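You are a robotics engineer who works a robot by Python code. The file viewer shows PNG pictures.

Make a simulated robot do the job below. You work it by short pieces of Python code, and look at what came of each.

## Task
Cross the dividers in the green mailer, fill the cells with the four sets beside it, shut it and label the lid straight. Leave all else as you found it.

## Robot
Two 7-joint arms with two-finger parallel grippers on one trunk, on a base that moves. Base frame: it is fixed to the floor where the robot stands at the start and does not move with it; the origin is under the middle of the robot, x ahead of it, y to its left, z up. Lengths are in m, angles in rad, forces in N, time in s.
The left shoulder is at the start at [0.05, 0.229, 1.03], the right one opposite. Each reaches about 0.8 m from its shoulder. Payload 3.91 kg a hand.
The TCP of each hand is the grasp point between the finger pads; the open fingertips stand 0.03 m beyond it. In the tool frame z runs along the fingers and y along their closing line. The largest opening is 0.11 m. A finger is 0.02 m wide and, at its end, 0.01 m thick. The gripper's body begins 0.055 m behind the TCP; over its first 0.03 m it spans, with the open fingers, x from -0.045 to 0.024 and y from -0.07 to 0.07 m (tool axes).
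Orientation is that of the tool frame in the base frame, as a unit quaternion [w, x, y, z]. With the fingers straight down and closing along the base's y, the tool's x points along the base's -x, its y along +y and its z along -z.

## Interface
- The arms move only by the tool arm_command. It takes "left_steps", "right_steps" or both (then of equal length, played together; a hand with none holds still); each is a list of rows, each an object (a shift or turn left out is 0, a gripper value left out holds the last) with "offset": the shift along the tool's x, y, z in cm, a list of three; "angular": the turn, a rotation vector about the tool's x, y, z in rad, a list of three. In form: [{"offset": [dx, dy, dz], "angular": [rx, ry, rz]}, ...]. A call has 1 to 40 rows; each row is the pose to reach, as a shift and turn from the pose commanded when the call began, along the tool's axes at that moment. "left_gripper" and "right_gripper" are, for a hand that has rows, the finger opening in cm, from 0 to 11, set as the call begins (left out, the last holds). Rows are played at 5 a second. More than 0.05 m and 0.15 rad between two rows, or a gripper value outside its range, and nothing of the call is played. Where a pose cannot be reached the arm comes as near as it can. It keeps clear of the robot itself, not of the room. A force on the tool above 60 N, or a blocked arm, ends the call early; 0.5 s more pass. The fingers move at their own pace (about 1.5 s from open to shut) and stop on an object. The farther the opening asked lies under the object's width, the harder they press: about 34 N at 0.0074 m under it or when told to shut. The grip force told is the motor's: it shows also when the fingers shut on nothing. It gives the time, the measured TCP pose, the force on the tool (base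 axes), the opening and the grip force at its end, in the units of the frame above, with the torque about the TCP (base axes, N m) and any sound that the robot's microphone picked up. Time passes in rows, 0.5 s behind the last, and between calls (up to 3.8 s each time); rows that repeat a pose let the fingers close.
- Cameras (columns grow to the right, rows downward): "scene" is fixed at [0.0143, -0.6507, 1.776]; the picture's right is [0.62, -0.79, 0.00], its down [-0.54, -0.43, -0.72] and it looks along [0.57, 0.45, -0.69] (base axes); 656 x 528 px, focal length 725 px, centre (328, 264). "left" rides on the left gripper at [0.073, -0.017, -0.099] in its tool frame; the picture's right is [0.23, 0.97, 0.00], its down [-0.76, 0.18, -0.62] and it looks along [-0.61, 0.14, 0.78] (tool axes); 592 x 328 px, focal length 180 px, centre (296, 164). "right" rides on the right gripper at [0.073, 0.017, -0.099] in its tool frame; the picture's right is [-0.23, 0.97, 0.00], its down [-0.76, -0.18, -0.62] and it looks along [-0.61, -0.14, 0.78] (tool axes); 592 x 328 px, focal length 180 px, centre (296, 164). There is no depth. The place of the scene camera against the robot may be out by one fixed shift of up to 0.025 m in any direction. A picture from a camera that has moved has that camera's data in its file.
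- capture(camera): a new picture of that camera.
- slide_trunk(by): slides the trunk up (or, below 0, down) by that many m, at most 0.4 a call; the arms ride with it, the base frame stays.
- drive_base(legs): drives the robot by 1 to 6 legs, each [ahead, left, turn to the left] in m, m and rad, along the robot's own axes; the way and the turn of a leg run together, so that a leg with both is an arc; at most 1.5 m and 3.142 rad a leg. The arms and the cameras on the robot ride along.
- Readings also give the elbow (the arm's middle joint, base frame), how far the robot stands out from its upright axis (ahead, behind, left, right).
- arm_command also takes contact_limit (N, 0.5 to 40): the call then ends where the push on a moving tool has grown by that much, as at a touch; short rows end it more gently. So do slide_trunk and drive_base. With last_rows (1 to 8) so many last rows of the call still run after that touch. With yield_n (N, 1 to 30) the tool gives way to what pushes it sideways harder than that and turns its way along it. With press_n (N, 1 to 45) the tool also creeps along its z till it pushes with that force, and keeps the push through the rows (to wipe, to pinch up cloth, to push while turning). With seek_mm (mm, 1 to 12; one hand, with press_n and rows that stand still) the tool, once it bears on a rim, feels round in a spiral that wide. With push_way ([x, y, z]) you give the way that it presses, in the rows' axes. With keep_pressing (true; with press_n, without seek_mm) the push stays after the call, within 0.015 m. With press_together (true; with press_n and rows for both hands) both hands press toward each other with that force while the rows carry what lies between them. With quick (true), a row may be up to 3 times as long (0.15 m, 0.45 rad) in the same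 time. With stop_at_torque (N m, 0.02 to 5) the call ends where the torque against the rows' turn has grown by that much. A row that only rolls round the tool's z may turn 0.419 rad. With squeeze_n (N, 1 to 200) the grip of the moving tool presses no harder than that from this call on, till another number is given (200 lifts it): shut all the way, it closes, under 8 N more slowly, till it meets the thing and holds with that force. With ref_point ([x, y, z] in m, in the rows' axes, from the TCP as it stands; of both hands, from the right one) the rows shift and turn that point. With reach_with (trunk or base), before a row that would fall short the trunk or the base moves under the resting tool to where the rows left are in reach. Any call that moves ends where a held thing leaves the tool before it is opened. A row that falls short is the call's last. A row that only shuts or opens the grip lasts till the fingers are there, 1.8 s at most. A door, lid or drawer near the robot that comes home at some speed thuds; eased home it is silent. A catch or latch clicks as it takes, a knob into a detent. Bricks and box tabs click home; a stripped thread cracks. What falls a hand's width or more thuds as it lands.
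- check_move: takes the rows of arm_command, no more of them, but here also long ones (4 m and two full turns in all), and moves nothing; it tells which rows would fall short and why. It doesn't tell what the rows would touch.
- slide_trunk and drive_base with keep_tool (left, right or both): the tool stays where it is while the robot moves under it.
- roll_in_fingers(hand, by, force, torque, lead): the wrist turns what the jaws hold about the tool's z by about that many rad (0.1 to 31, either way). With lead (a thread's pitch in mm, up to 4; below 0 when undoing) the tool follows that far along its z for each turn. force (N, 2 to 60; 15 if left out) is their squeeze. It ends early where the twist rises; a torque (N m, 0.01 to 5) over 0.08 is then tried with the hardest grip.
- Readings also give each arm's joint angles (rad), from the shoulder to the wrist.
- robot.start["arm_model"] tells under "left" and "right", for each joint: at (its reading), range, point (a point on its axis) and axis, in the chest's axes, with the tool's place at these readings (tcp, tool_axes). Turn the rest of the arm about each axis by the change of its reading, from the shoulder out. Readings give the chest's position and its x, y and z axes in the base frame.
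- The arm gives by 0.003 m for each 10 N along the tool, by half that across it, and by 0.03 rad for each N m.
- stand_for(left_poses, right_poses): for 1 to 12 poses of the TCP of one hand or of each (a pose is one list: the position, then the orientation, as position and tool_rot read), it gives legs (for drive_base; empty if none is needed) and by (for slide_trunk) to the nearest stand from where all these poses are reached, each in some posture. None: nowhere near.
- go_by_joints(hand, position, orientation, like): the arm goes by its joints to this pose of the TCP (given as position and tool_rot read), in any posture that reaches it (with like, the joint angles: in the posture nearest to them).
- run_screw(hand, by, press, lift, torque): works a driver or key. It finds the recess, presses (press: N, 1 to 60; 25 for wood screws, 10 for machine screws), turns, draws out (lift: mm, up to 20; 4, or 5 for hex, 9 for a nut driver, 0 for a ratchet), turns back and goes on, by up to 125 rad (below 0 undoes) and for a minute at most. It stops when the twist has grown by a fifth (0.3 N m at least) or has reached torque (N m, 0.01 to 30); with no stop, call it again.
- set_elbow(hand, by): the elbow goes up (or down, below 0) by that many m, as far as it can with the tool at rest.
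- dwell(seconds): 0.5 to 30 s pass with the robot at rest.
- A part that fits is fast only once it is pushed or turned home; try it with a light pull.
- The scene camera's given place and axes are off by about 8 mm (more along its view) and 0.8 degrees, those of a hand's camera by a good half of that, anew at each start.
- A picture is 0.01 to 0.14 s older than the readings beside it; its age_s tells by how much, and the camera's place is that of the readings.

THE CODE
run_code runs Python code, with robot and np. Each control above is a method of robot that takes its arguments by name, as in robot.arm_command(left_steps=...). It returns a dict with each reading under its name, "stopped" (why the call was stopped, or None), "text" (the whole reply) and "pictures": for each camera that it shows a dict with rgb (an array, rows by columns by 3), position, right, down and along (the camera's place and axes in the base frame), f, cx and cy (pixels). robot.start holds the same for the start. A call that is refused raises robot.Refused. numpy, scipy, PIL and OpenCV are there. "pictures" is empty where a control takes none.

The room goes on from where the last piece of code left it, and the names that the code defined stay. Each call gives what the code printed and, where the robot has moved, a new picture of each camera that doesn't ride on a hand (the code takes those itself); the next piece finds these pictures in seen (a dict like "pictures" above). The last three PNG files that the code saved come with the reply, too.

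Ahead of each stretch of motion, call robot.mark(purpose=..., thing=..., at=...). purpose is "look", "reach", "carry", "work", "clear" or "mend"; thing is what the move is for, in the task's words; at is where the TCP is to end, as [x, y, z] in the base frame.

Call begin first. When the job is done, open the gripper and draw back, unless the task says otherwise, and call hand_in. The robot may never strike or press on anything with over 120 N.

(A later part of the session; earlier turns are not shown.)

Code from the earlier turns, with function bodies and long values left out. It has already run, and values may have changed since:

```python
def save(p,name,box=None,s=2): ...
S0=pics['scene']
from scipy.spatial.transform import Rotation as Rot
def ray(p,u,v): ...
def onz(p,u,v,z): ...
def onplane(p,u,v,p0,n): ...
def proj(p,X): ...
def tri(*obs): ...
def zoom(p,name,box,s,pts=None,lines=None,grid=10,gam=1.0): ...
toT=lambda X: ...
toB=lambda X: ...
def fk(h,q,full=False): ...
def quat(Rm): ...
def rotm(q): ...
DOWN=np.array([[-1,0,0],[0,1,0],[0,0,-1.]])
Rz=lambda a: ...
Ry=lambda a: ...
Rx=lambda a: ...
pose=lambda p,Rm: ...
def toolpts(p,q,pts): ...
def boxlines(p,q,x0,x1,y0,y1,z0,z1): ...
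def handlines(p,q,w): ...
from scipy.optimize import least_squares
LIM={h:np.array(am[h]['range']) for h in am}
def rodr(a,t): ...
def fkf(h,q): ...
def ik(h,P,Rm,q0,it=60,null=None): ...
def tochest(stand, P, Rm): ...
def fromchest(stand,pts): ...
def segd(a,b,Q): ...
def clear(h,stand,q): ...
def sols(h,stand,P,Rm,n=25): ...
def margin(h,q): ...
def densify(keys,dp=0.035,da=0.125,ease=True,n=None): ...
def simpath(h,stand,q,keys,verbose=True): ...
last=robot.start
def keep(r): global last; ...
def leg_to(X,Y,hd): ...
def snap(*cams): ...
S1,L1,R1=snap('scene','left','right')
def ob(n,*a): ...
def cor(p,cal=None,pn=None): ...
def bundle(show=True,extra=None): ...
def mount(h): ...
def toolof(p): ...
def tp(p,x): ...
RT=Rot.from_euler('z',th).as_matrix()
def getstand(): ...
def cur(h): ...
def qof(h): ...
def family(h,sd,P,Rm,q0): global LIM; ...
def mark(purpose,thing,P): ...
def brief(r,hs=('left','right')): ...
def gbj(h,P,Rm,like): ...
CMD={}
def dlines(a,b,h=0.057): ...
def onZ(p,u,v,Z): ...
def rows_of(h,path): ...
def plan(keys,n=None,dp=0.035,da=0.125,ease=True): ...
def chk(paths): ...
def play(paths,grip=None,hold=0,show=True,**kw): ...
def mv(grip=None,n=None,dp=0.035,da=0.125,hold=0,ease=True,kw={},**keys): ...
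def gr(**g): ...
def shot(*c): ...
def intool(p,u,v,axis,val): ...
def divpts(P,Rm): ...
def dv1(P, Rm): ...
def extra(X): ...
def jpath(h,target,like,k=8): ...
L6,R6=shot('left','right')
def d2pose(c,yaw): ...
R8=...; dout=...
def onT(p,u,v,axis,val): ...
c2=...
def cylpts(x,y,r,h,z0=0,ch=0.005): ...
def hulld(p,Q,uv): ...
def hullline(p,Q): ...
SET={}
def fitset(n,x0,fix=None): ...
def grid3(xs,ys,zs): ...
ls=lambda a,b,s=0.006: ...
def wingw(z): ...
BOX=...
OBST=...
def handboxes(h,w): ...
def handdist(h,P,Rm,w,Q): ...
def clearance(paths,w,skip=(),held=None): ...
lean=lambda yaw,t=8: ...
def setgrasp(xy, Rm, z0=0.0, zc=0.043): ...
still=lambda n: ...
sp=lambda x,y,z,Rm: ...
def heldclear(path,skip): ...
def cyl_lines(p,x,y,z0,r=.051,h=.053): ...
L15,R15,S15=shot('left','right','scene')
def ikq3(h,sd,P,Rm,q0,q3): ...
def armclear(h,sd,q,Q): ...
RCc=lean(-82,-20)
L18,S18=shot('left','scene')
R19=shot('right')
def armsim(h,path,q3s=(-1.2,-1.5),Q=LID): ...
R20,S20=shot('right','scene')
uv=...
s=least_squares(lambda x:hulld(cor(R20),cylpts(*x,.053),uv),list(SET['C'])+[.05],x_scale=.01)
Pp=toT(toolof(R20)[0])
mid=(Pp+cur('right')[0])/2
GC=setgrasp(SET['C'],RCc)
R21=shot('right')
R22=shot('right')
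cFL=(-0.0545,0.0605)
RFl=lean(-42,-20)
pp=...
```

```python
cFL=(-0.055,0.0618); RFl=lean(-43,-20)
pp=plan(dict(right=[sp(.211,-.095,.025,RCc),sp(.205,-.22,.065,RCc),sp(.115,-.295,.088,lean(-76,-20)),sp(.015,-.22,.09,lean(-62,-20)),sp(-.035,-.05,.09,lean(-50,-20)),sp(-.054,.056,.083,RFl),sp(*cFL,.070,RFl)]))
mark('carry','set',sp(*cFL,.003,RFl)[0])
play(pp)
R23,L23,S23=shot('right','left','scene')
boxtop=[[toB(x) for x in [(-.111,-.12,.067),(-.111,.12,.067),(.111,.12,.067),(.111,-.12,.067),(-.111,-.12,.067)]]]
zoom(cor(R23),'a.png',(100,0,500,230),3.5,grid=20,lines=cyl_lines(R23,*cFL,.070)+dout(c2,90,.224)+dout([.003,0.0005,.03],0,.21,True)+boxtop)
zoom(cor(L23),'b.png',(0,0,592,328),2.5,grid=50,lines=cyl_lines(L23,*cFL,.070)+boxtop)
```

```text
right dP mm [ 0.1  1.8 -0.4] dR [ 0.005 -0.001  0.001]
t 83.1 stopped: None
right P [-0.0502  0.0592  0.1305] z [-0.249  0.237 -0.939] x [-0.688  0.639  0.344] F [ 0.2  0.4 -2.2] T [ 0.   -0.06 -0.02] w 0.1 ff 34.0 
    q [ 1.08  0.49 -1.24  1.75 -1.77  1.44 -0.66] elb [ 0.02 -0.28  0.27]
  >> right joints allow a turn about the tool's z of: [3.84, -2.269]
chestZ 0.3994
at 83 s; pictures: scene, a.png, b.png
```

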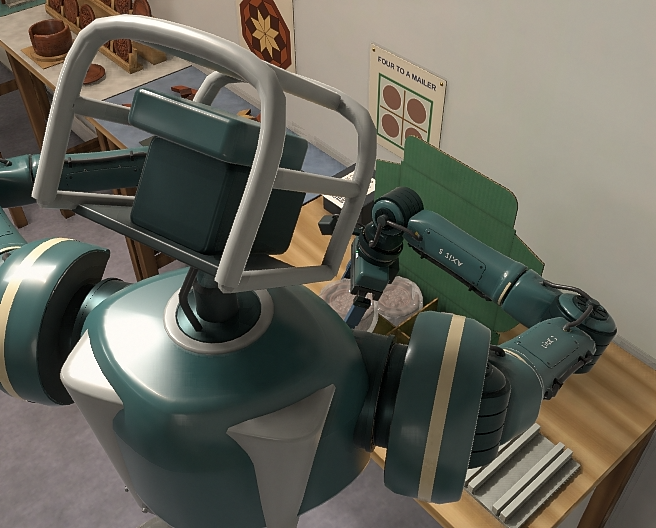

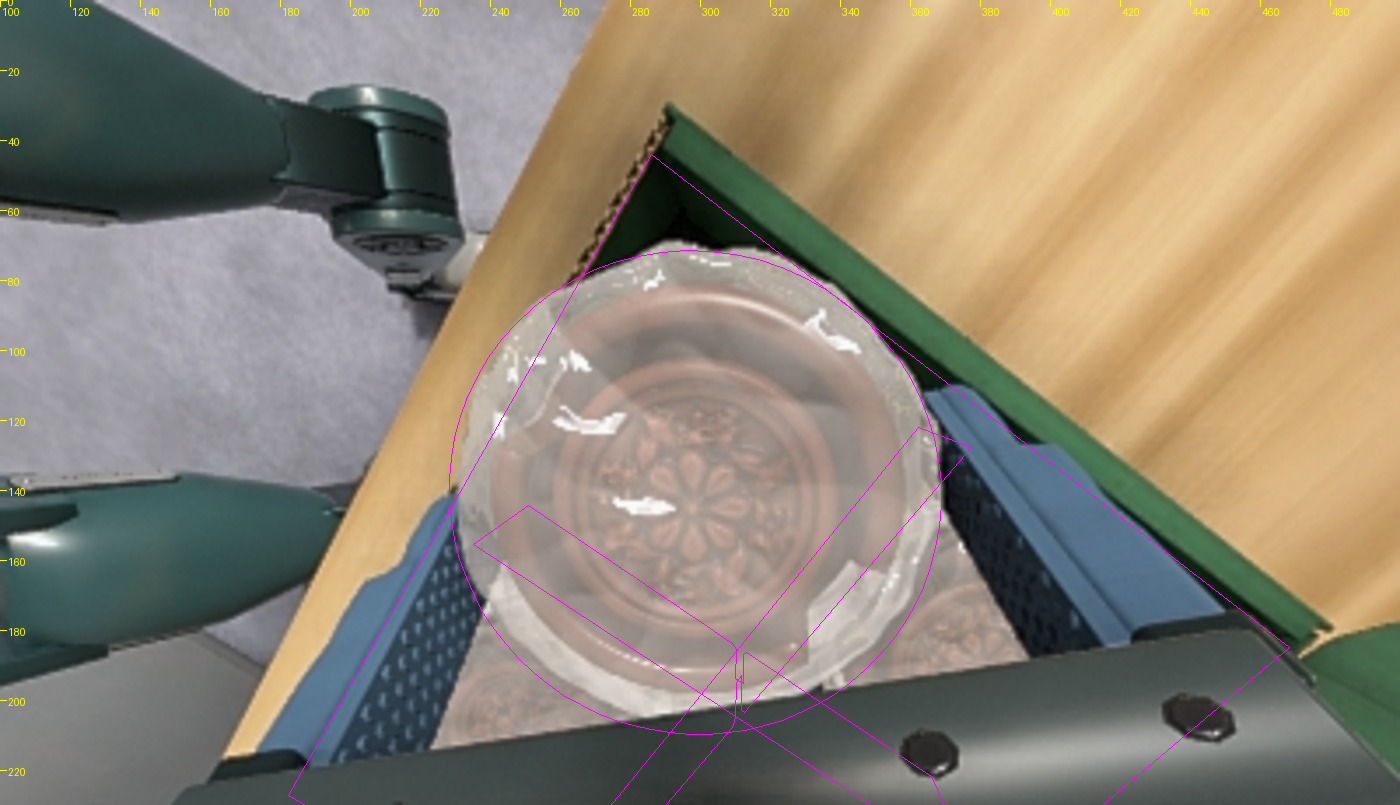

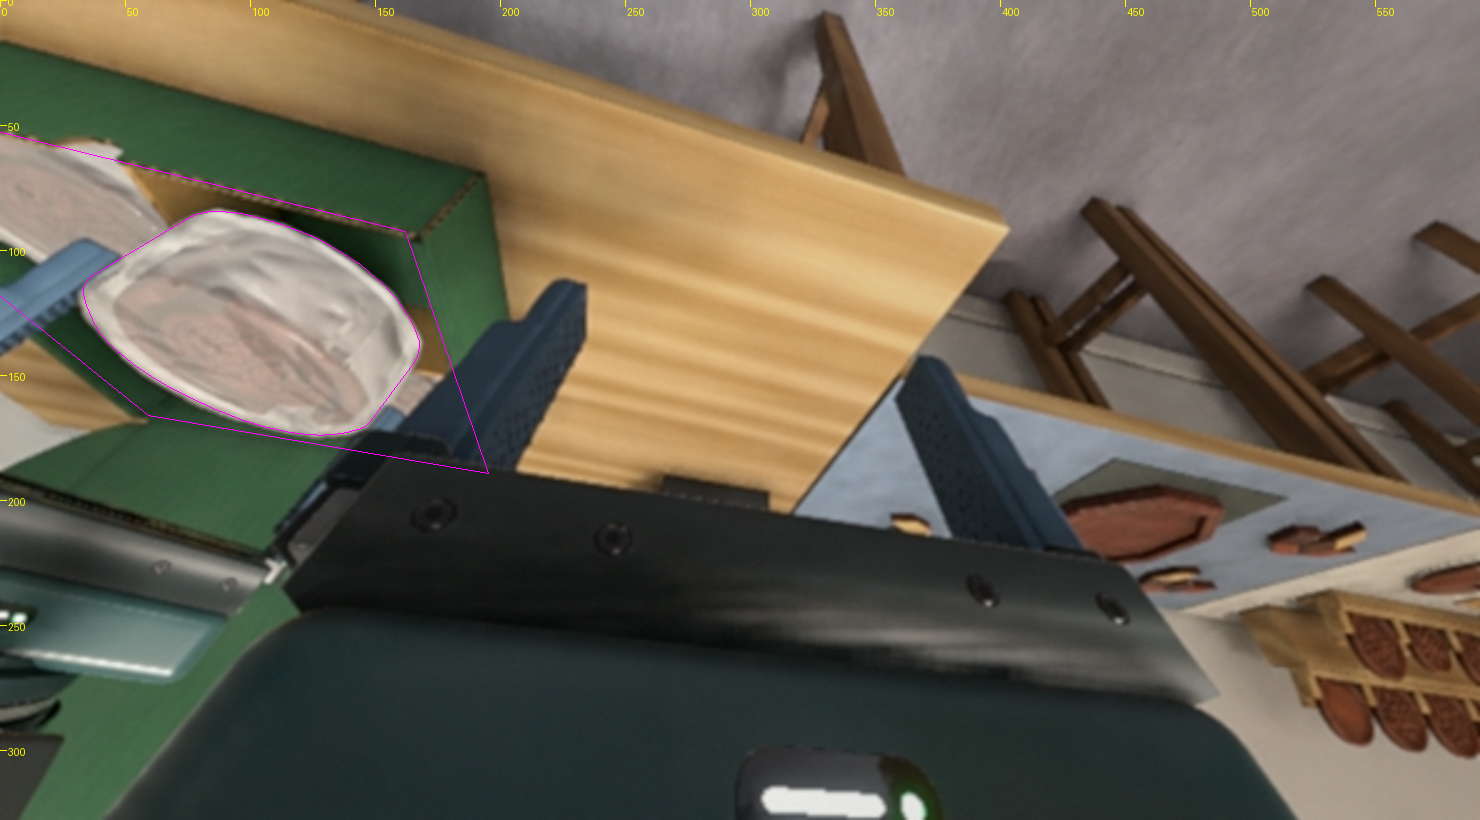

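```python
CMD['right']=(CMD['right'][0]+[0,.0013,0],CMD['right'][1])
r=mv(right=[sp(*cFL,.063,RFl),sp(*cFL,.001,RFl)],n=11,ease=False,kw=dict(contact_limit=4.0))
zb=(cur('right')[0]+RFl[:,2]*.019-[0,0,.043]); print('set bottom',zb)
R24,L24=shot('right','left')
zoom(cor(R24),'a.png',(100,0,500,230),3.5,grid=20,lines=dout(c2,90,.224)+dout([.003,0.0005,.03],0,.21,True)+boxtop)
zoom(cor(L24),'b.png',(0,0,250,220),5,grid=20,lines=cyl_lines(L24,*cFL,.003)+boxtop)
```

```text
right resync
right dP mm [ 0.8 -0.2  3.5] dR [ 0.003  0.002 -0.002]
t 86.7 stopped: stopped in row 11 (right hand): the force on the tool changed by as much as was asked; the commanded pose now lies on the row's line, as far along as the tool got
right P [-0.0495  0.0572  0.0654] z [-0.252  0.236 -0.939] x [-0.686  0.641  0.345] F [-0.2  1.  -0.6] T [ 0.03 -0.01  0.01] w 0.1 ff 34.0 
    q [ 0.98  0.48 -1.3   1.66 -1.86  1.33 -0.74] elb [ 0.01 -0.29  0.25]
  >> right joints allow a turn about the tool's z of: [4.189, -2.269]
  >> stopped in row 11 (right hand): the force on the tool changed by as much as was asked; the commanded pose now lies on the row's line, as far along as the tool got
chestZ 0.3981
set bottom [-0.0542  0.0616  0.0045]
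at 87 s; pictures: scene, a.png, b.png
```

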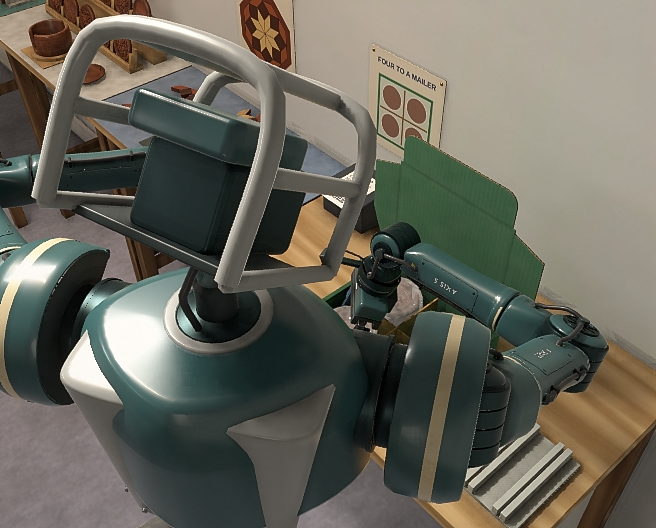

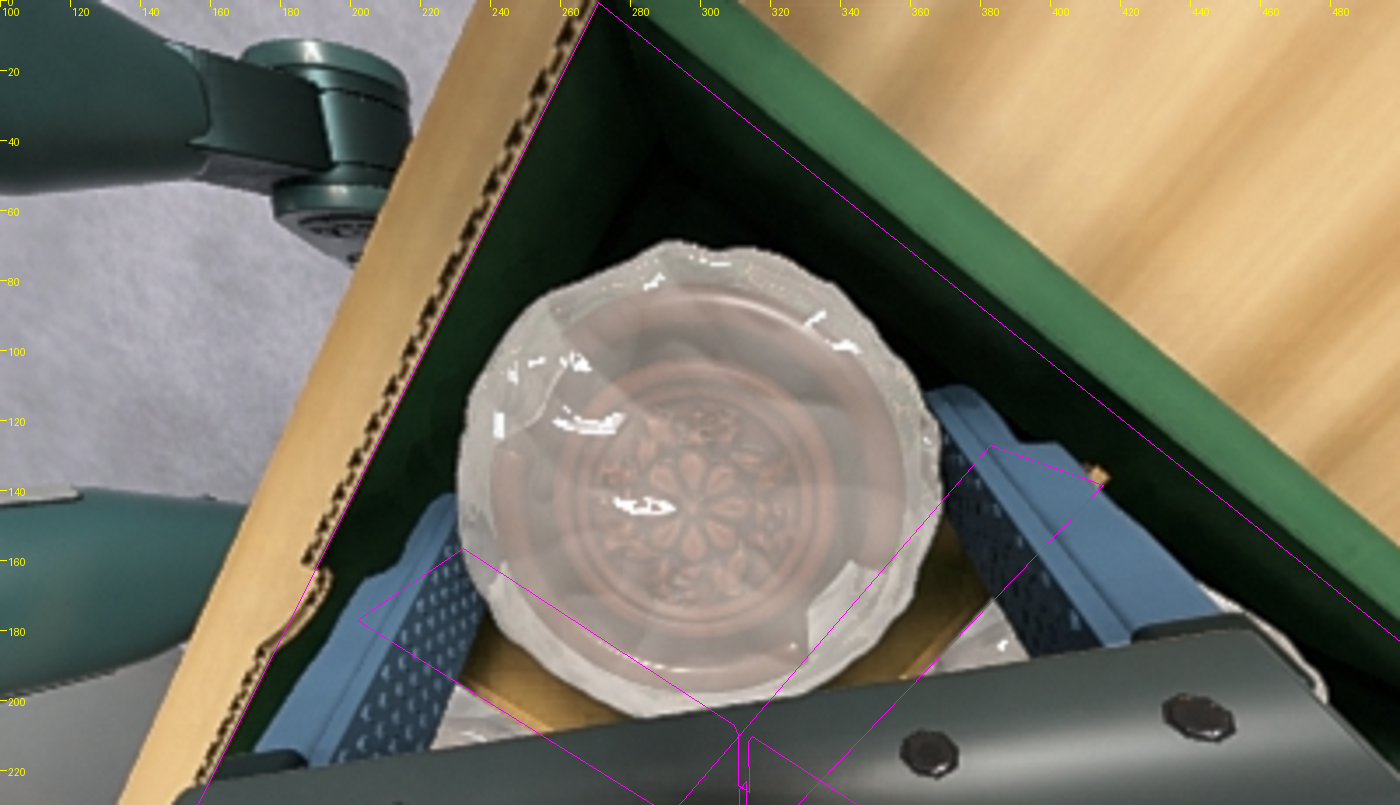

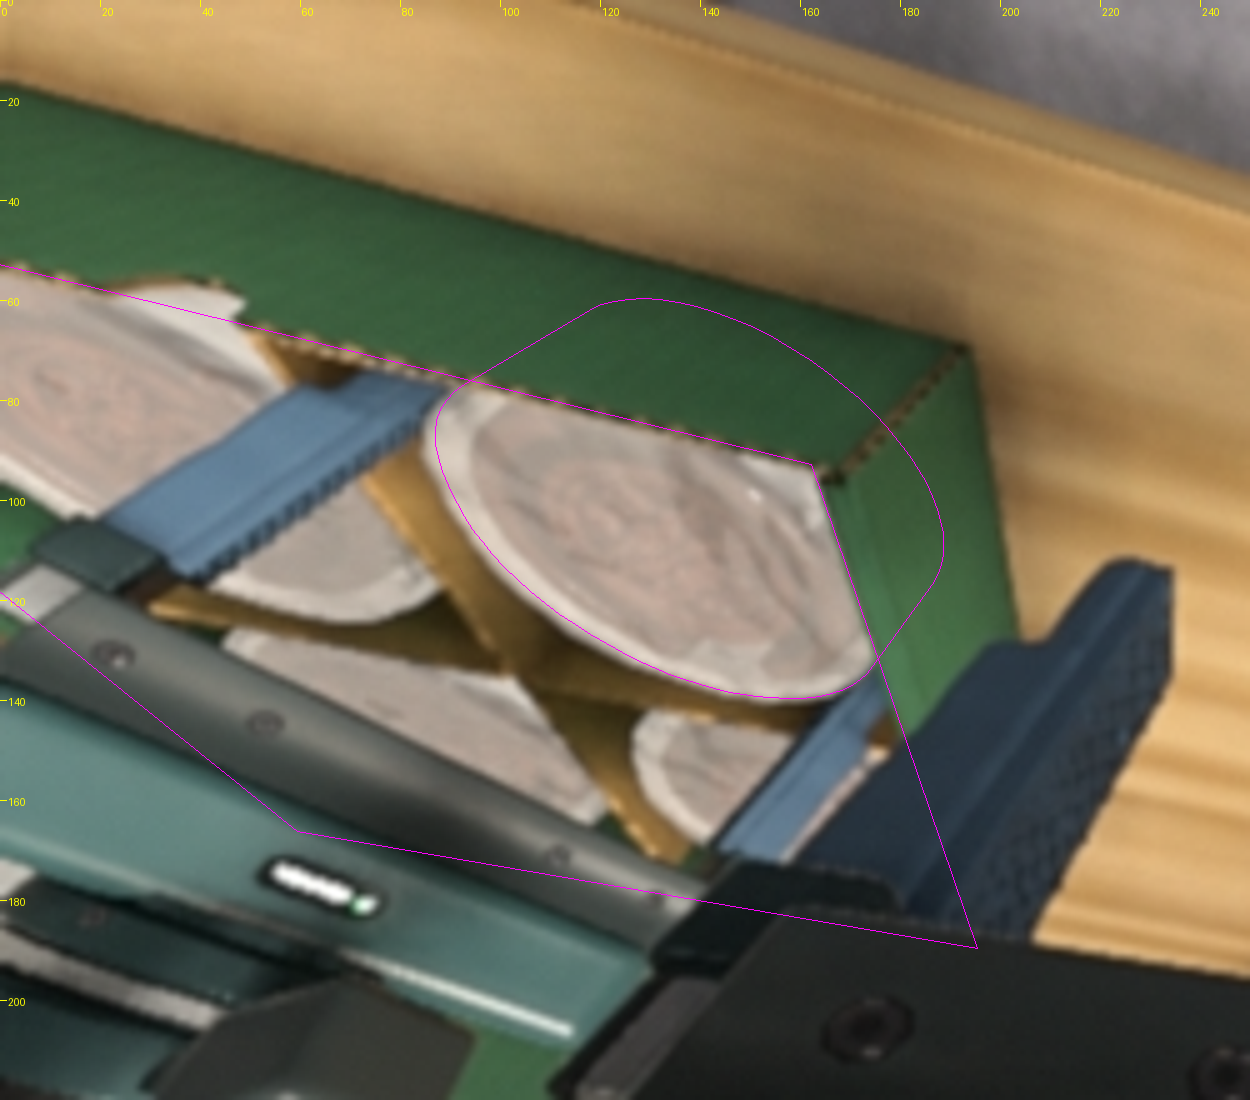

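```python
X,e=tri((cor(S0),545,264.7),(cor(L6),96,210.5)); print('wing corner',toT(X),e)
X,e=tri((cor(S0),533.3,310),(cor(L6),133,148)); print('wing knee',toT(X),e)
for n,uv in dict(hinge=[(395.8,261.3),(493.8,330.8)],lcrease=[(401,164.7),(395,258.3)],rcrease=[(515,236.7),(494.3,329.2)],fcrease=[(405,163.7),(512.5,228.3)],ftop=[(415,136.2),(506.7,188.7)],fside=[(404.7,153.3),(517.5,210)],rw=[(545,264.7),(533.3,310),(525,320.8),(515,328.7),(505,331.8),(496.7,332)],lw=[(376.7,159.7),(374.5,203.3),(378.3,223.3),(385,243.3),(391.7,255.8)]).items():
    print(n,[onT(S0,u,v,0,.111)[1:].round(4).tolist() for u,v in uv])
print('R8 hinge',onT(R8,498,166,0,.111),onT(R8,497,60,0,.111),'crease',onT(R8,590,186,0,.111),'wing',[onT(R8,u,v,0,.111)[1:].round(4).tolist() for u,v in [(503,167),(507,186),(523,210),(555,243),(590,272)]])
print('side wall top R24',[onZ(R24,u,v,.067) for u,v in [(380,74),(380,52),(460,135),(460,112)]],'front',[onZ(R24,u,v,.067) for u,v in [(243,50),(239,50),(210,120),(206,120)]])
zoom(L18,'a.png',(430,130,592,230),8)
zoom(L6,'b.png',(340,125,430,195),12)
zoom(S0,'c.png',(310,155,385,240),12)
```

```text
wing corner [ 0.1122 -0.1765  0.2618] [0.001 0.001]
wing knee [ 0.1129 -0.1767  0.1647] [0.0014 0.0014]
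hinge [[0.1123, 0.0678], [-0.1187, 0.0705]]
lcrease [[0.1166, 0.2834], [0.1149, 0.0736]]
rcrease [[-0.1192, 0.2802], [-0.1189, 0.0747]]
fcrease [[0.108, 0.2901], [-0.1122, 0.2919]]
ftop [[0.0915, 0.3513], [-0.0894, 0.3518]]
fside [[0.1103, 0.3093], [-0.1138, 0.3275]]
rw [[-0.1768, 0.2641], [-0.1776, 0.1689], [-0.1688, 0.1369], [-0.1554, 0.1069], [-0.1393, 0.0856], [-0.1245, 0.0724]]
lw [[0.1733, 0.2636], [0.1741, 0.1679], [0.1621, 0.1283], [0.1424, 0.0924], [0.1235, 0.0739]]
R8 hinge [ 0.111  -0.1173  0.0676] [ 0.111  -0.0629  0.0672] crease [ 0.111  -0.1172  0.1016] wing [[-0.1173, 0.0703], [-0.1273, 0.0725], [-0.1373, 0.0803], [-0.1467, 0.0931], [-0.1517, 0.1037]]
side wall top R24 [array([-0.0431,  0.1251,  0.067 ]), array([-0.0503,  0.1328,  0.067 ]), array([0.0165, 0.1265, 0.067 ]), array([0.0063, 0.1351, 0.067 ])] front [array([-0.1126,  0.0928,  0.067 ]), array([-0.1145,  0.0916,  0.067 ]), array([-0.1118,  0.0472,  0.067 ]), array([-0.1139,  0.0456,  0.067 ])]
at 87 s; pictures: a.png, b.png, c.png
```

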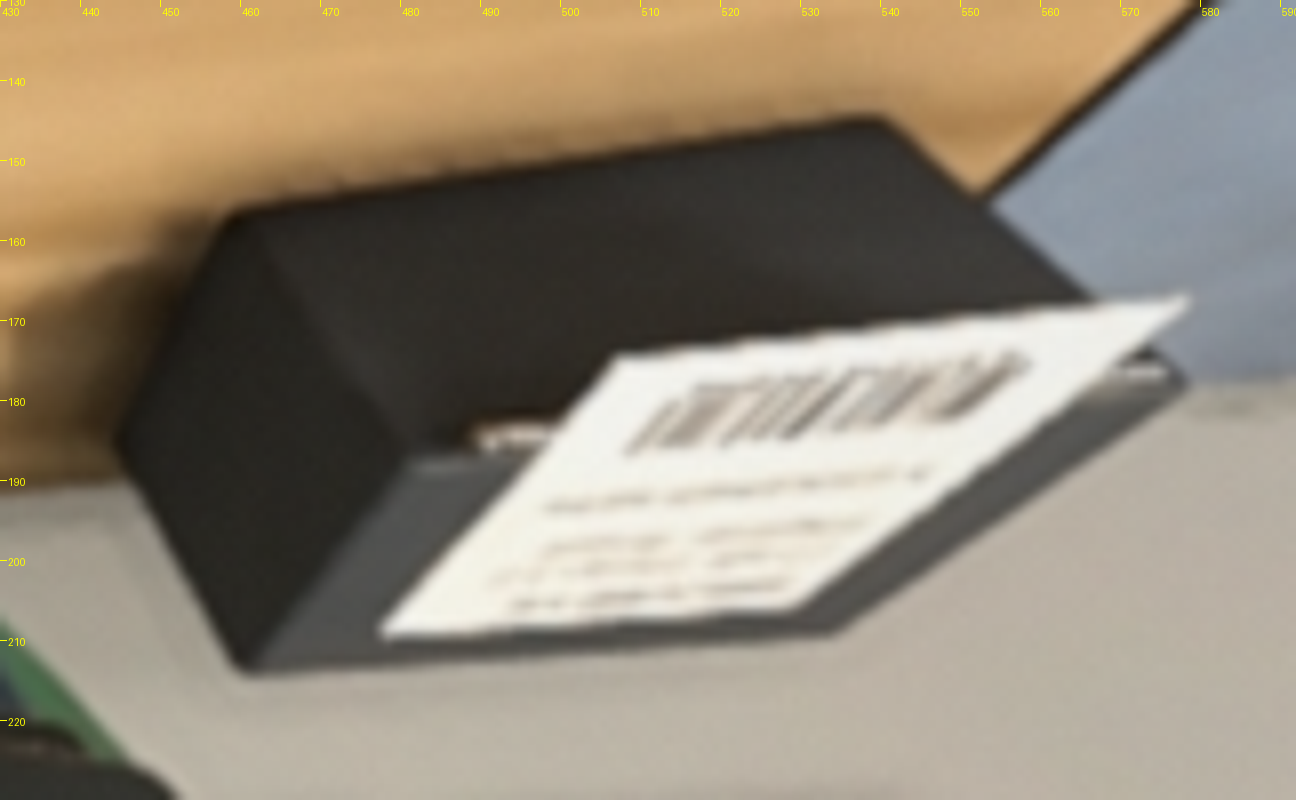

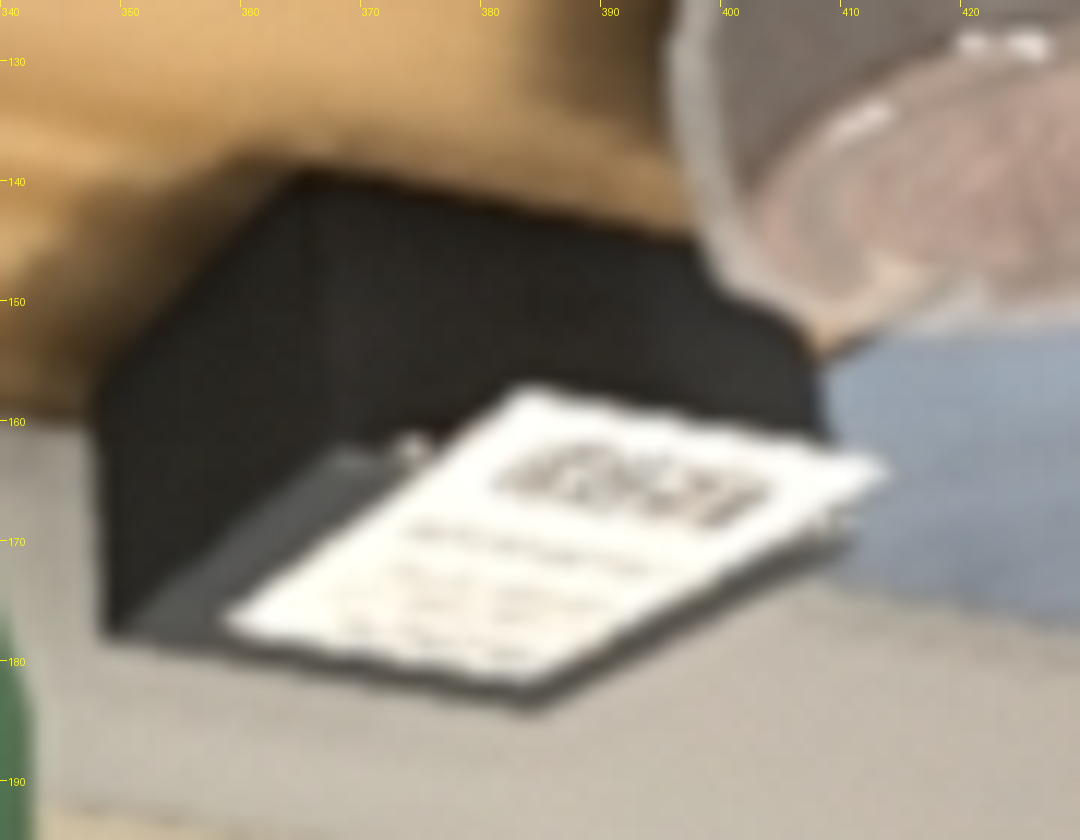

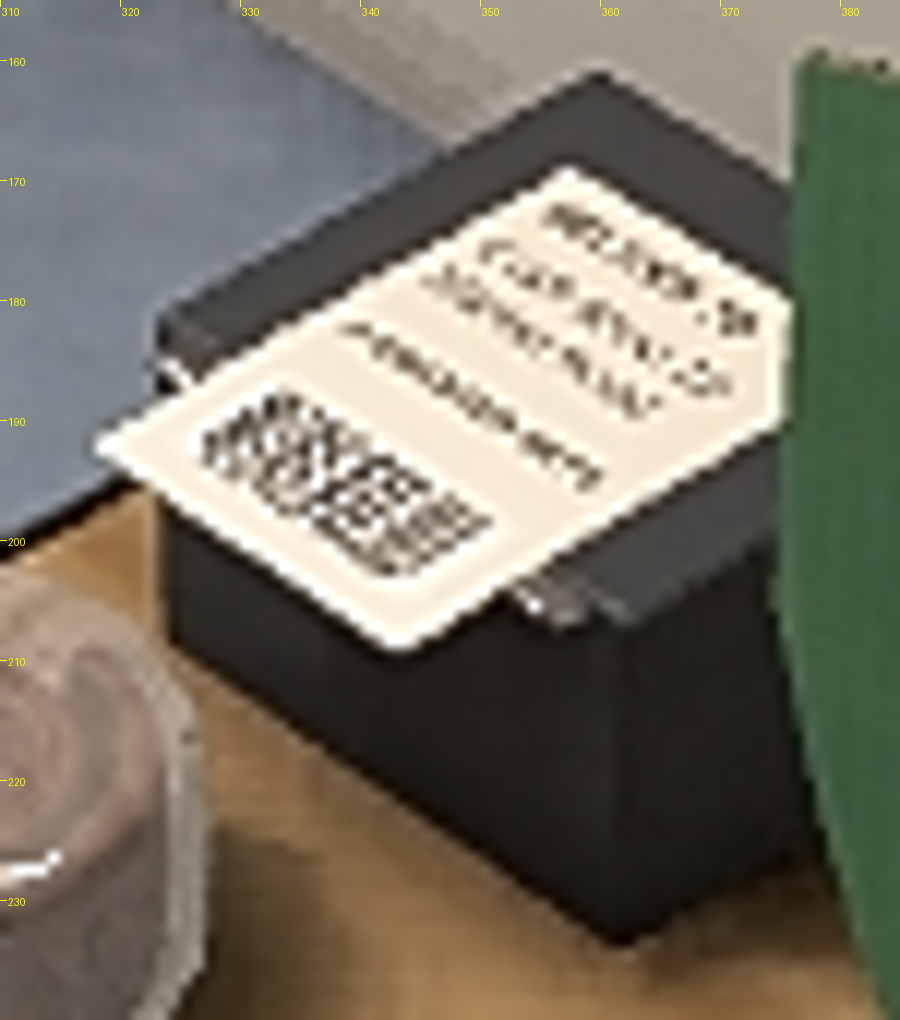

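```python
LAB={}
for n,o in dict(FR=[(L18,507,174.3),(L6,383.5,157),(S0,343.3,209.3),(L15,234,159.3),(R1,560.3,129.3)],FL=[(L18,579,166.8),(L6,414.3,164),(S0,317.7,191.8),(L15,305,171)],BR=[(L18,477.5,209.3),(L6,358.5,176.8)],BL=[(L18,530,206),(L6,384.5,182),(S0,357.3,168.7)],
  dFR=[(L18,481,187.5),(L6,367.5,162),(S0,362,206.5),(L15,219,174.5)],dFL=[(L18,578.5,177.5),(S0,323,181.7),(L15,313.5,189)],dBL=[(L18,534.5,209),(L6,384.7,184.7),(S0,360,160.7)],dBR=[(L18,460,214.5),(L6,348.5,178)]).items():
    X,e=tri(*[(cor(p),u,v) for p,u,v in o]); LAB[n]=toT(X); print(n,toT(X),e)
print([onZ(p,u,v,.0715) for p,u,v in [(L18,477.5,209.3),(L6,358.5,176.8),(L18,530,206),(L6,384.5,182),(S0,357.3,168.7),(S0,317.7,191.8),(S0,343.3,209.3),(L15,234,159.3),(L15,305,171)]])
print('bar',onZ(L15,225,171,.069),onZ(L15,309,184,.069))
```

```text
FR [0.1346 0.2831 0.0731] [0.0002 0.0018 0.0016 0.0004 0.0012]
FL [0.1342 0.3605 0.0737] [0.0003 0.0018 0.001  0.0011]
BR [0.2572 0.2887 0.0722] [0.0012 0.0012]
BL [0.2432 0.3592 0.0797] [0.0009 0.0011 0.0009]
dFR [0.169  0.2643 0.0724] [0.0003 0.0016 0.0023 0.0011]
dFL [0.1649 0.38   0.0729] [0.0007 0.0008 0.0006]
dBL [0.2729 0.3826 0.0738] [0.0012 0.0019 0.0009]
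dBR [0.2668 0.2617 0.0768] [0.0003 0.0003]
[array([0.2594, 0.2912, 0.0715]), array([0.2582, 0.288 , 0.0715]), array([0.2604, 0.372 , 0.0715]), array([0.2617, 0.3723, 0.0715]), array([0.2507, 0.3684, 0.0715]), array([0.1359, 0.3639, 0.0715]), array([0.1371, 0.2866, 0.0715]), array([0.1369, 0.2826, 0.0715]), array([0.1351, 0.3611, 0.0715])]
bar [0.163  0.2709 0.069 ] [0.1604 0.3729 0.069 ]
at 87 s; pictures: none, as the robot has not moved
```

```python
HG=np.array([0.1125,0,0.0675]); EY=np.array([0,1.,0]); rad=np.radians
es=lambda t:np.array([-np.cos(rad(t)),0,np.sin(rad(t))]); en=lambda t:np.array([-np.sin(rad(t)),0,-np.cos(rad(t))])
ef=lambda t,f:np.cos(rad(f))*es(t)+np.sin(rad(f))*en(t)
ew=lambda t,p,sg:np.cos(rad(p))*sg*EY+np.sin(rad(p))*en(t)
def frame(z,x): return np.array([x,np.cross(z,x),z]).T
def fromtip(tip,Rm): return (np.array(tip,float)-0.03*Rm[:,2],Rm)
def flapfork(t,f,d=0.028,Y0=0.04,tl=30,back=0):
    e=ef(t,f); z=-(np.cos(rad(tl))*e+np.sin(rad(tl))*EY); x=np.cos(rad(tl))*EY-np.sin(rad(tl))*e
    return fromtip(HG+0.222*es(t)+(d+back)*e+Y0*EY,frame(z,x))
def wingfork(t,p,s=0.14,w=0.03,tl=38,back=0):
    e=ew(t,p,1); z=-(np.cos(rad(tl))*es(t)+np.sin(rad(tl))*e); x=np.cos(rad(tl))*e-np.sin(rad(tl))*es(t)
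    return fromtip(HG+s*es(t)+0.1173*EY+(w+back)*e,frame(z,x))
WO=np.array([(0.003,0),(0.005,0.010),(0.013,0.020),(0.026,0.029),(0.038,0.036),(0.068,0.050),(0.098,0.058),(0.195,0.058),(0.212,0)])
FO=np.array([(-.112,0),(-.112,.038),(-.1056,.0536),(-.09,.06),(.09,.06),(.1056,.0536),(.112,.038),(.112,0)])
def lidlines(t,f,pl,pr,H=None):
    H=HG if H is None else H
    Ls=[[H+s*es(t)+y*EY for s,y in [(0,-.1173),(.222,-.1173),(.222,.1173),(0,.1173),(0,-.1173)]],[H+.222*es(t)+y*EY+d*ef(t,f) for y,d in FO]]
    for sg,p in ((1,pl),(-1,pr)): Ls.append([H+s*es(t)+sg*.1173*EY+w*ew(t,p,sg) for s,w in WO])
    return [[toB(x) for x in L] for L in Ls]
def lidparts(t,f,pl,pr):
    d={'panel':np.array([HG+s*es(t)+y*EY for s in ls(0,.222,.008) for y in ls(-.1173,.1173,.008)]),
       'flap':np.array([HG+.222*es(t)+y*EY+w*ef(t,f) for y in ls(-.112,.112,.005) for w in ls(0,np.interp(y,FO[1:-1,0],FO[1:-1,1]),.005)])}
    for n,sg,p in (('wl',1,pl),('wr',-1,pr)): d[n]=np.array([HG+s*es(t)+sg*.1173*EY+w*ew(t,p,sg) for s in ls(.003,.212,.005) for w in ls(0,np.interp(s,WO[:,0],WO[:,1]),.005)])
    return d
def sim2(h,sd,q,keys,q3=-1.5):
    p,Rc,_,_=fkf(h,q); c=(fromchest(sd,p),Rz(sd[2])@Rc); mid=LIM[h].mean(1); half=(LIM[h][:,1]-LIM[h][:,0])/2
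    null=lambda q:-0.05*((q-mid)/half)**5+np.eye(7)[2]*(q3-q[2])*0.02
    for n,k in keys:
        worst=0
        for P,Rm in densify([c,k]):
            q,e=ik(h,*tochest(sd,P,Rm),q,25,null); worst=max(worst,e)
        c=k; w=fromchest(sd,fkf(h,q)[2]); print('%-8s err %.3f'%(n,worst),q.round(2),'elb',w[3].round(2),'wr',w[5].round(2))
    return q
sd2=(-.49,-.01,0,.398)
LABR=lambda pitch=0,yaw=0:Rz(yaw)@Ry(-90+pitch)@Rz(-90)@DOWN
keys=[('f-pre',flapfork(90,0,back=.05)),('f0',flapfork(90,0)),('f45',flapfork(90,45)),('f90',flapfork(90,90)),('f125',flapfork(90,125)),('f-out',flapfork(90,115,back=.06)),('w-pre',wingfork(90,0,back=.05)),('w0',wingfork(90,0)),('w45',wingfork(90,45)),('w90',wingfork(90,90)),('l45',wingfork(45,90)),('out',wingfork(45,90,back=.05)),('guide',fromtip([-.125,.03,.085],Ry(-70)@Rz(-30)@DOWN)),('lab-pre',fromtip([.11,.32,.073],LABR())),('lab',fromtip([.155,.32,.073],LABR())),('labup',fromtip([.03,.2,.14],LABR())),('place',fromtip([-.038,0,.086],LABR(10)))]
q=sim2('left',sd2,qof('left'),keys)
for t,p in ((90,0),(90,45),(90,90),(60,90),(45,90),(40,90)):
    P,Rm=wingfork(t,p); parts=lidparts(t,100,p,p); print(t,p,{k:round(1000*handdist('left',P,Rm,.006,v)) for k,v in list(parts.items())+[('box',BOX),('table',grid3(ls(-.165,.1,.01),ls(0,.3,.01),[0]))]})
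for f in (0,45,90,125,135):
    P,Rm=flapfork(90,f); parts=lidparts(90,f,0,0); print(f,{k:round(1000*handdist('left',P,Rm,.006,v)) for k,v in list(parts.items())+[('box',BOX)]})
```

```text
f-pre    err 0.000 [ 1.76  0.25 -1.33  0.78  1.94 -1.61 -0.95] elb [-0.14  0.28  0.46] wr [0.11 0.15 0.56]
f0       err 0.000 [ 1.67  0.31 -1.35  0.89  1.92 -1.52 -0.94] elb [-0.14  0.29  0.43] wr [0.11 0.15 0.51]
f45      err 0.000 [ 1.58  0.71 -1.44  1.82  1.18 -0.89 -0.55] elb [-0.19  0.41  0.4 ] wr [-0.04  0.15  0.44]
f90      err 0.000 [ 1.03  0.77 -1.31  2.02 -0.33 -0.67 -0.08] elb [-0.24  0.42  0.28] wr [-0.11  0.15  0.29]
f125     err 0.000 [ 0.79  0.62 -1.26  1.64 -1.75 -0.73  0.71] elb [-0.25  0.38  0.22] wr [-0.07  0.15  0.16]
f-out    err 0.000 [ 0.68  0.73 -1.27  1.92 -1.44 -0.71  0.41] elb [-0.28  0.41  0.21] wr [-0.14  0.15  0.17]
w-pre    err 0.000 [ 1.48  0.65 -1.44  0.92  2.11 -1.42 -1.35] elb [-0.18  0.39  0.38] wr [0.11 0.33 0.38]
w0       err 0.000 [ 1.46  0.59 -1.39  0.98  2.05 -1.37 -1.24] elb [-0.17  0.38  0.37] wr [0.11 0.28 0.38]
w45      err 0.000 [ 1.45  0.86 -1.46  1.68  1.47 -0.94  0.05] elb [-0.22  0.44  0.37] wr [-0.    0.23  0.38]
w90      err 0.000 [ 1.46  0.64 -1.49  1.84  0.87 -1.37  1.25] elb [-0.18  0.39  0.37] wr [-0.05  0.12  0.38]
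l45      err 0.000 [ 0.8   0.73 -1.62  2.14 -0.68 -1.47  1.7 ] elb [-0.26  0.41  0.23] wr [-0.23  0.12  0.17]
out      err 0.000 [ 0.61  0.72 -1.59  2.12 -0.85 -1.47  1.71] elb [-0.3   0.41  0.2 ] wr [-0.26  0.12  0.14]
guide    err 0.000 [ 0.32  0.42 -1.47  2.16 -0.85 -1.61  0.86] elb [-0.35  0.33  0.12] wr [-0.33  0.03  0.16]
lab-pre  err 0.000 [ 0.66  0.94 -1.37  1.5  -1.14 -0.84  0.81] elb [-0.32  0.46  0.24] wr [-0.11  0.32  0.07]
lab      err 0.000 [ 0.73  0.84 -1.37  1.32 -1.16 -0.75  0.86] elb [-0.29  0.44  0.24] wr [-0.06  0.32  0.07]
labup    err 0.000 [ 0.61  0.92 -1.38  2.01 -0.9  -1.16  0.29] elb [-0.32  0.45  0.23] wr [-0.19  0.2   0.14]
place    err 0.000 [ 0.42  0.31 -1.38  1.86 -0.92 -1.41 -0.09] elb [-0.31  0.29  0.12] wr [-0.25  0.    0.12]
90 0 {'panel': 22, 'flap': 59, 'wl': 3, 'wr': 257, 'box': 137, 'table': 201}
90 45 {'panel': 22, 'flap': 37, 'wl': 3, 'wr': 242, 'box': 134, 'table': 201}
90 90 {'panel': 22, 'flap': 10, 'wl': 3, 'wr': 181, 'box': 134, 'table': 201}
60 90 {'panel': 22, 'flap': 10, 'wl': 3, 'wr': 181, 'box': 61, 'table': 123}
45 90 {'panel': 22, 'flap': 10, 'wl': 3, 'wr': 181, 'box': 27, 'table': 57}
40 90 {'panel': 22, 'flap': 10, 'wl': 3, 'wr': 181, 'box': 26, 'table': 35}
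0 {'panel': 24, 'flap': 3, 'wl': 76, 'wr': 155, 'box': 246}
45 {'panel': 24, 'flap': 3, 'wl': 74, 'wr': 154, 'box': 231}
90 {'panel': 23, 'flap': 3, 'wl': 70, 'wr': 152, 'box': 166}
125 {'panel': 12, 'flap': 3, 'wl': 44, 'wr': 150, 'box': 44}
135 {'panel': 8, 'flap': 3, 'wl': 28, 'wr': 149, 'box': 16}
at 87 s; pictures: none, as the robot has not moved
```

```python
PR,RR_=CMD['right']
tg=PR+[0.004,-0.004,.085]
mark('clear','set',tg)
play({'right':[CMD['right']]*3+densify([CMD['right'],(PR+[0,0,.03],RR_),(tg,RR_)])},{'right':10.45})
R25=shot('right')
zoom(cor(R25),'a.png',(100,0,500,230),3.5,grid=20,lines=cyl_lines(R25,*cFL,.003)+dout(c2,90,.224)+dout([.003,0.0005,.03],0,.21,True)+boxtop)
OBST['C']=cylpts(*cFL,.051,.053,.003)
if not last['stopped']:
    lg=leg_to(-.49,-.01,0); print(lg)
    mark('reach','lid',flapfork(90,0)[0])
    r=keep(robot.drive_base(legs=[lg])); brief(r); print(getstand())
    L26,R26,S26=shot('left','right','scene')
    for h,p in (('left',L26),('right',R26)):
        P,Rm=toolof(p); CMD[h]=((cur(h)[0]+toT(P))/2,Rot.from_matrix([cur(h)[1],RT.T@Rm]).mean().as_matrix())
    zoom(cor(S26),'b.png',(280,120,560,440),4.5,gam=.8,lines=lidlines(90,0,0,0)+boxtop)
    zoom(cor(R26),'c.png',(0,0,592,328),2.5,grid=50,lines=lidlines(90,0,0,0)[2:]+boxtop)
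```

```text
right dP mm [-1.1 -0.5 -1.5] dR [-0. -0. -0.]
t 88.6 stopped: None
right P [-0.0466  0.0526  0.1489] z [-0.252  0.236 -0.939] x [-0.686  0.641  0.345] F [-0.  -0.8  0.7] T [ 0.01 -0.04  0.01] w 0.1049 ff 0.1 
    q [ 1.11  0.51 -1.22  1.77 -1.73  1.48 -0.65] elb [ 0.03 -0.29  0.28]
  >> right joints allow a turn about the tool's z of: [3.84, -2.269]
chestZ 0.3981
[-0.025331078324810435, 0.1520445691174997, -0.5697644872429802]
t 90.7 stopped: None
left P [-0.0472  0.2116  0.1706] z [ 0.179 -0.109 -0.978] x [-0.847  0.489 -0.21 ] F [ 0.1 -0.5  0.4] T [-0.02  0.02 -0.03] w 0.1048 ff 0.1 
    q [ 1.48  1.   -1.61  2.    1.38 -1.3   0.49] elb [-0.26  0.47  0.38]
right P [-0.0643 -0.0404  0.1487] z [-0.085  0.335 -0.939] x [-0.242  0.907  0.345] F [-0.3 -1.  -0.4] T [-0.03  0.   -0.03] w 0.1049 ff 0.0 
    q [ 1.11  0.51 -1.22  1.77 -1.73  1.48 -0.65] elb [-0.18 -0.37  0.28]
chestZ 0.3986
(np.float64(-0.48956168936282163), np.float64(-0.010815612739938224), np.float64(0.6167596876451814), np.float64(0.3986000000000002))
at 91 s; pictures: scene, a.png, b.png, c.png
```

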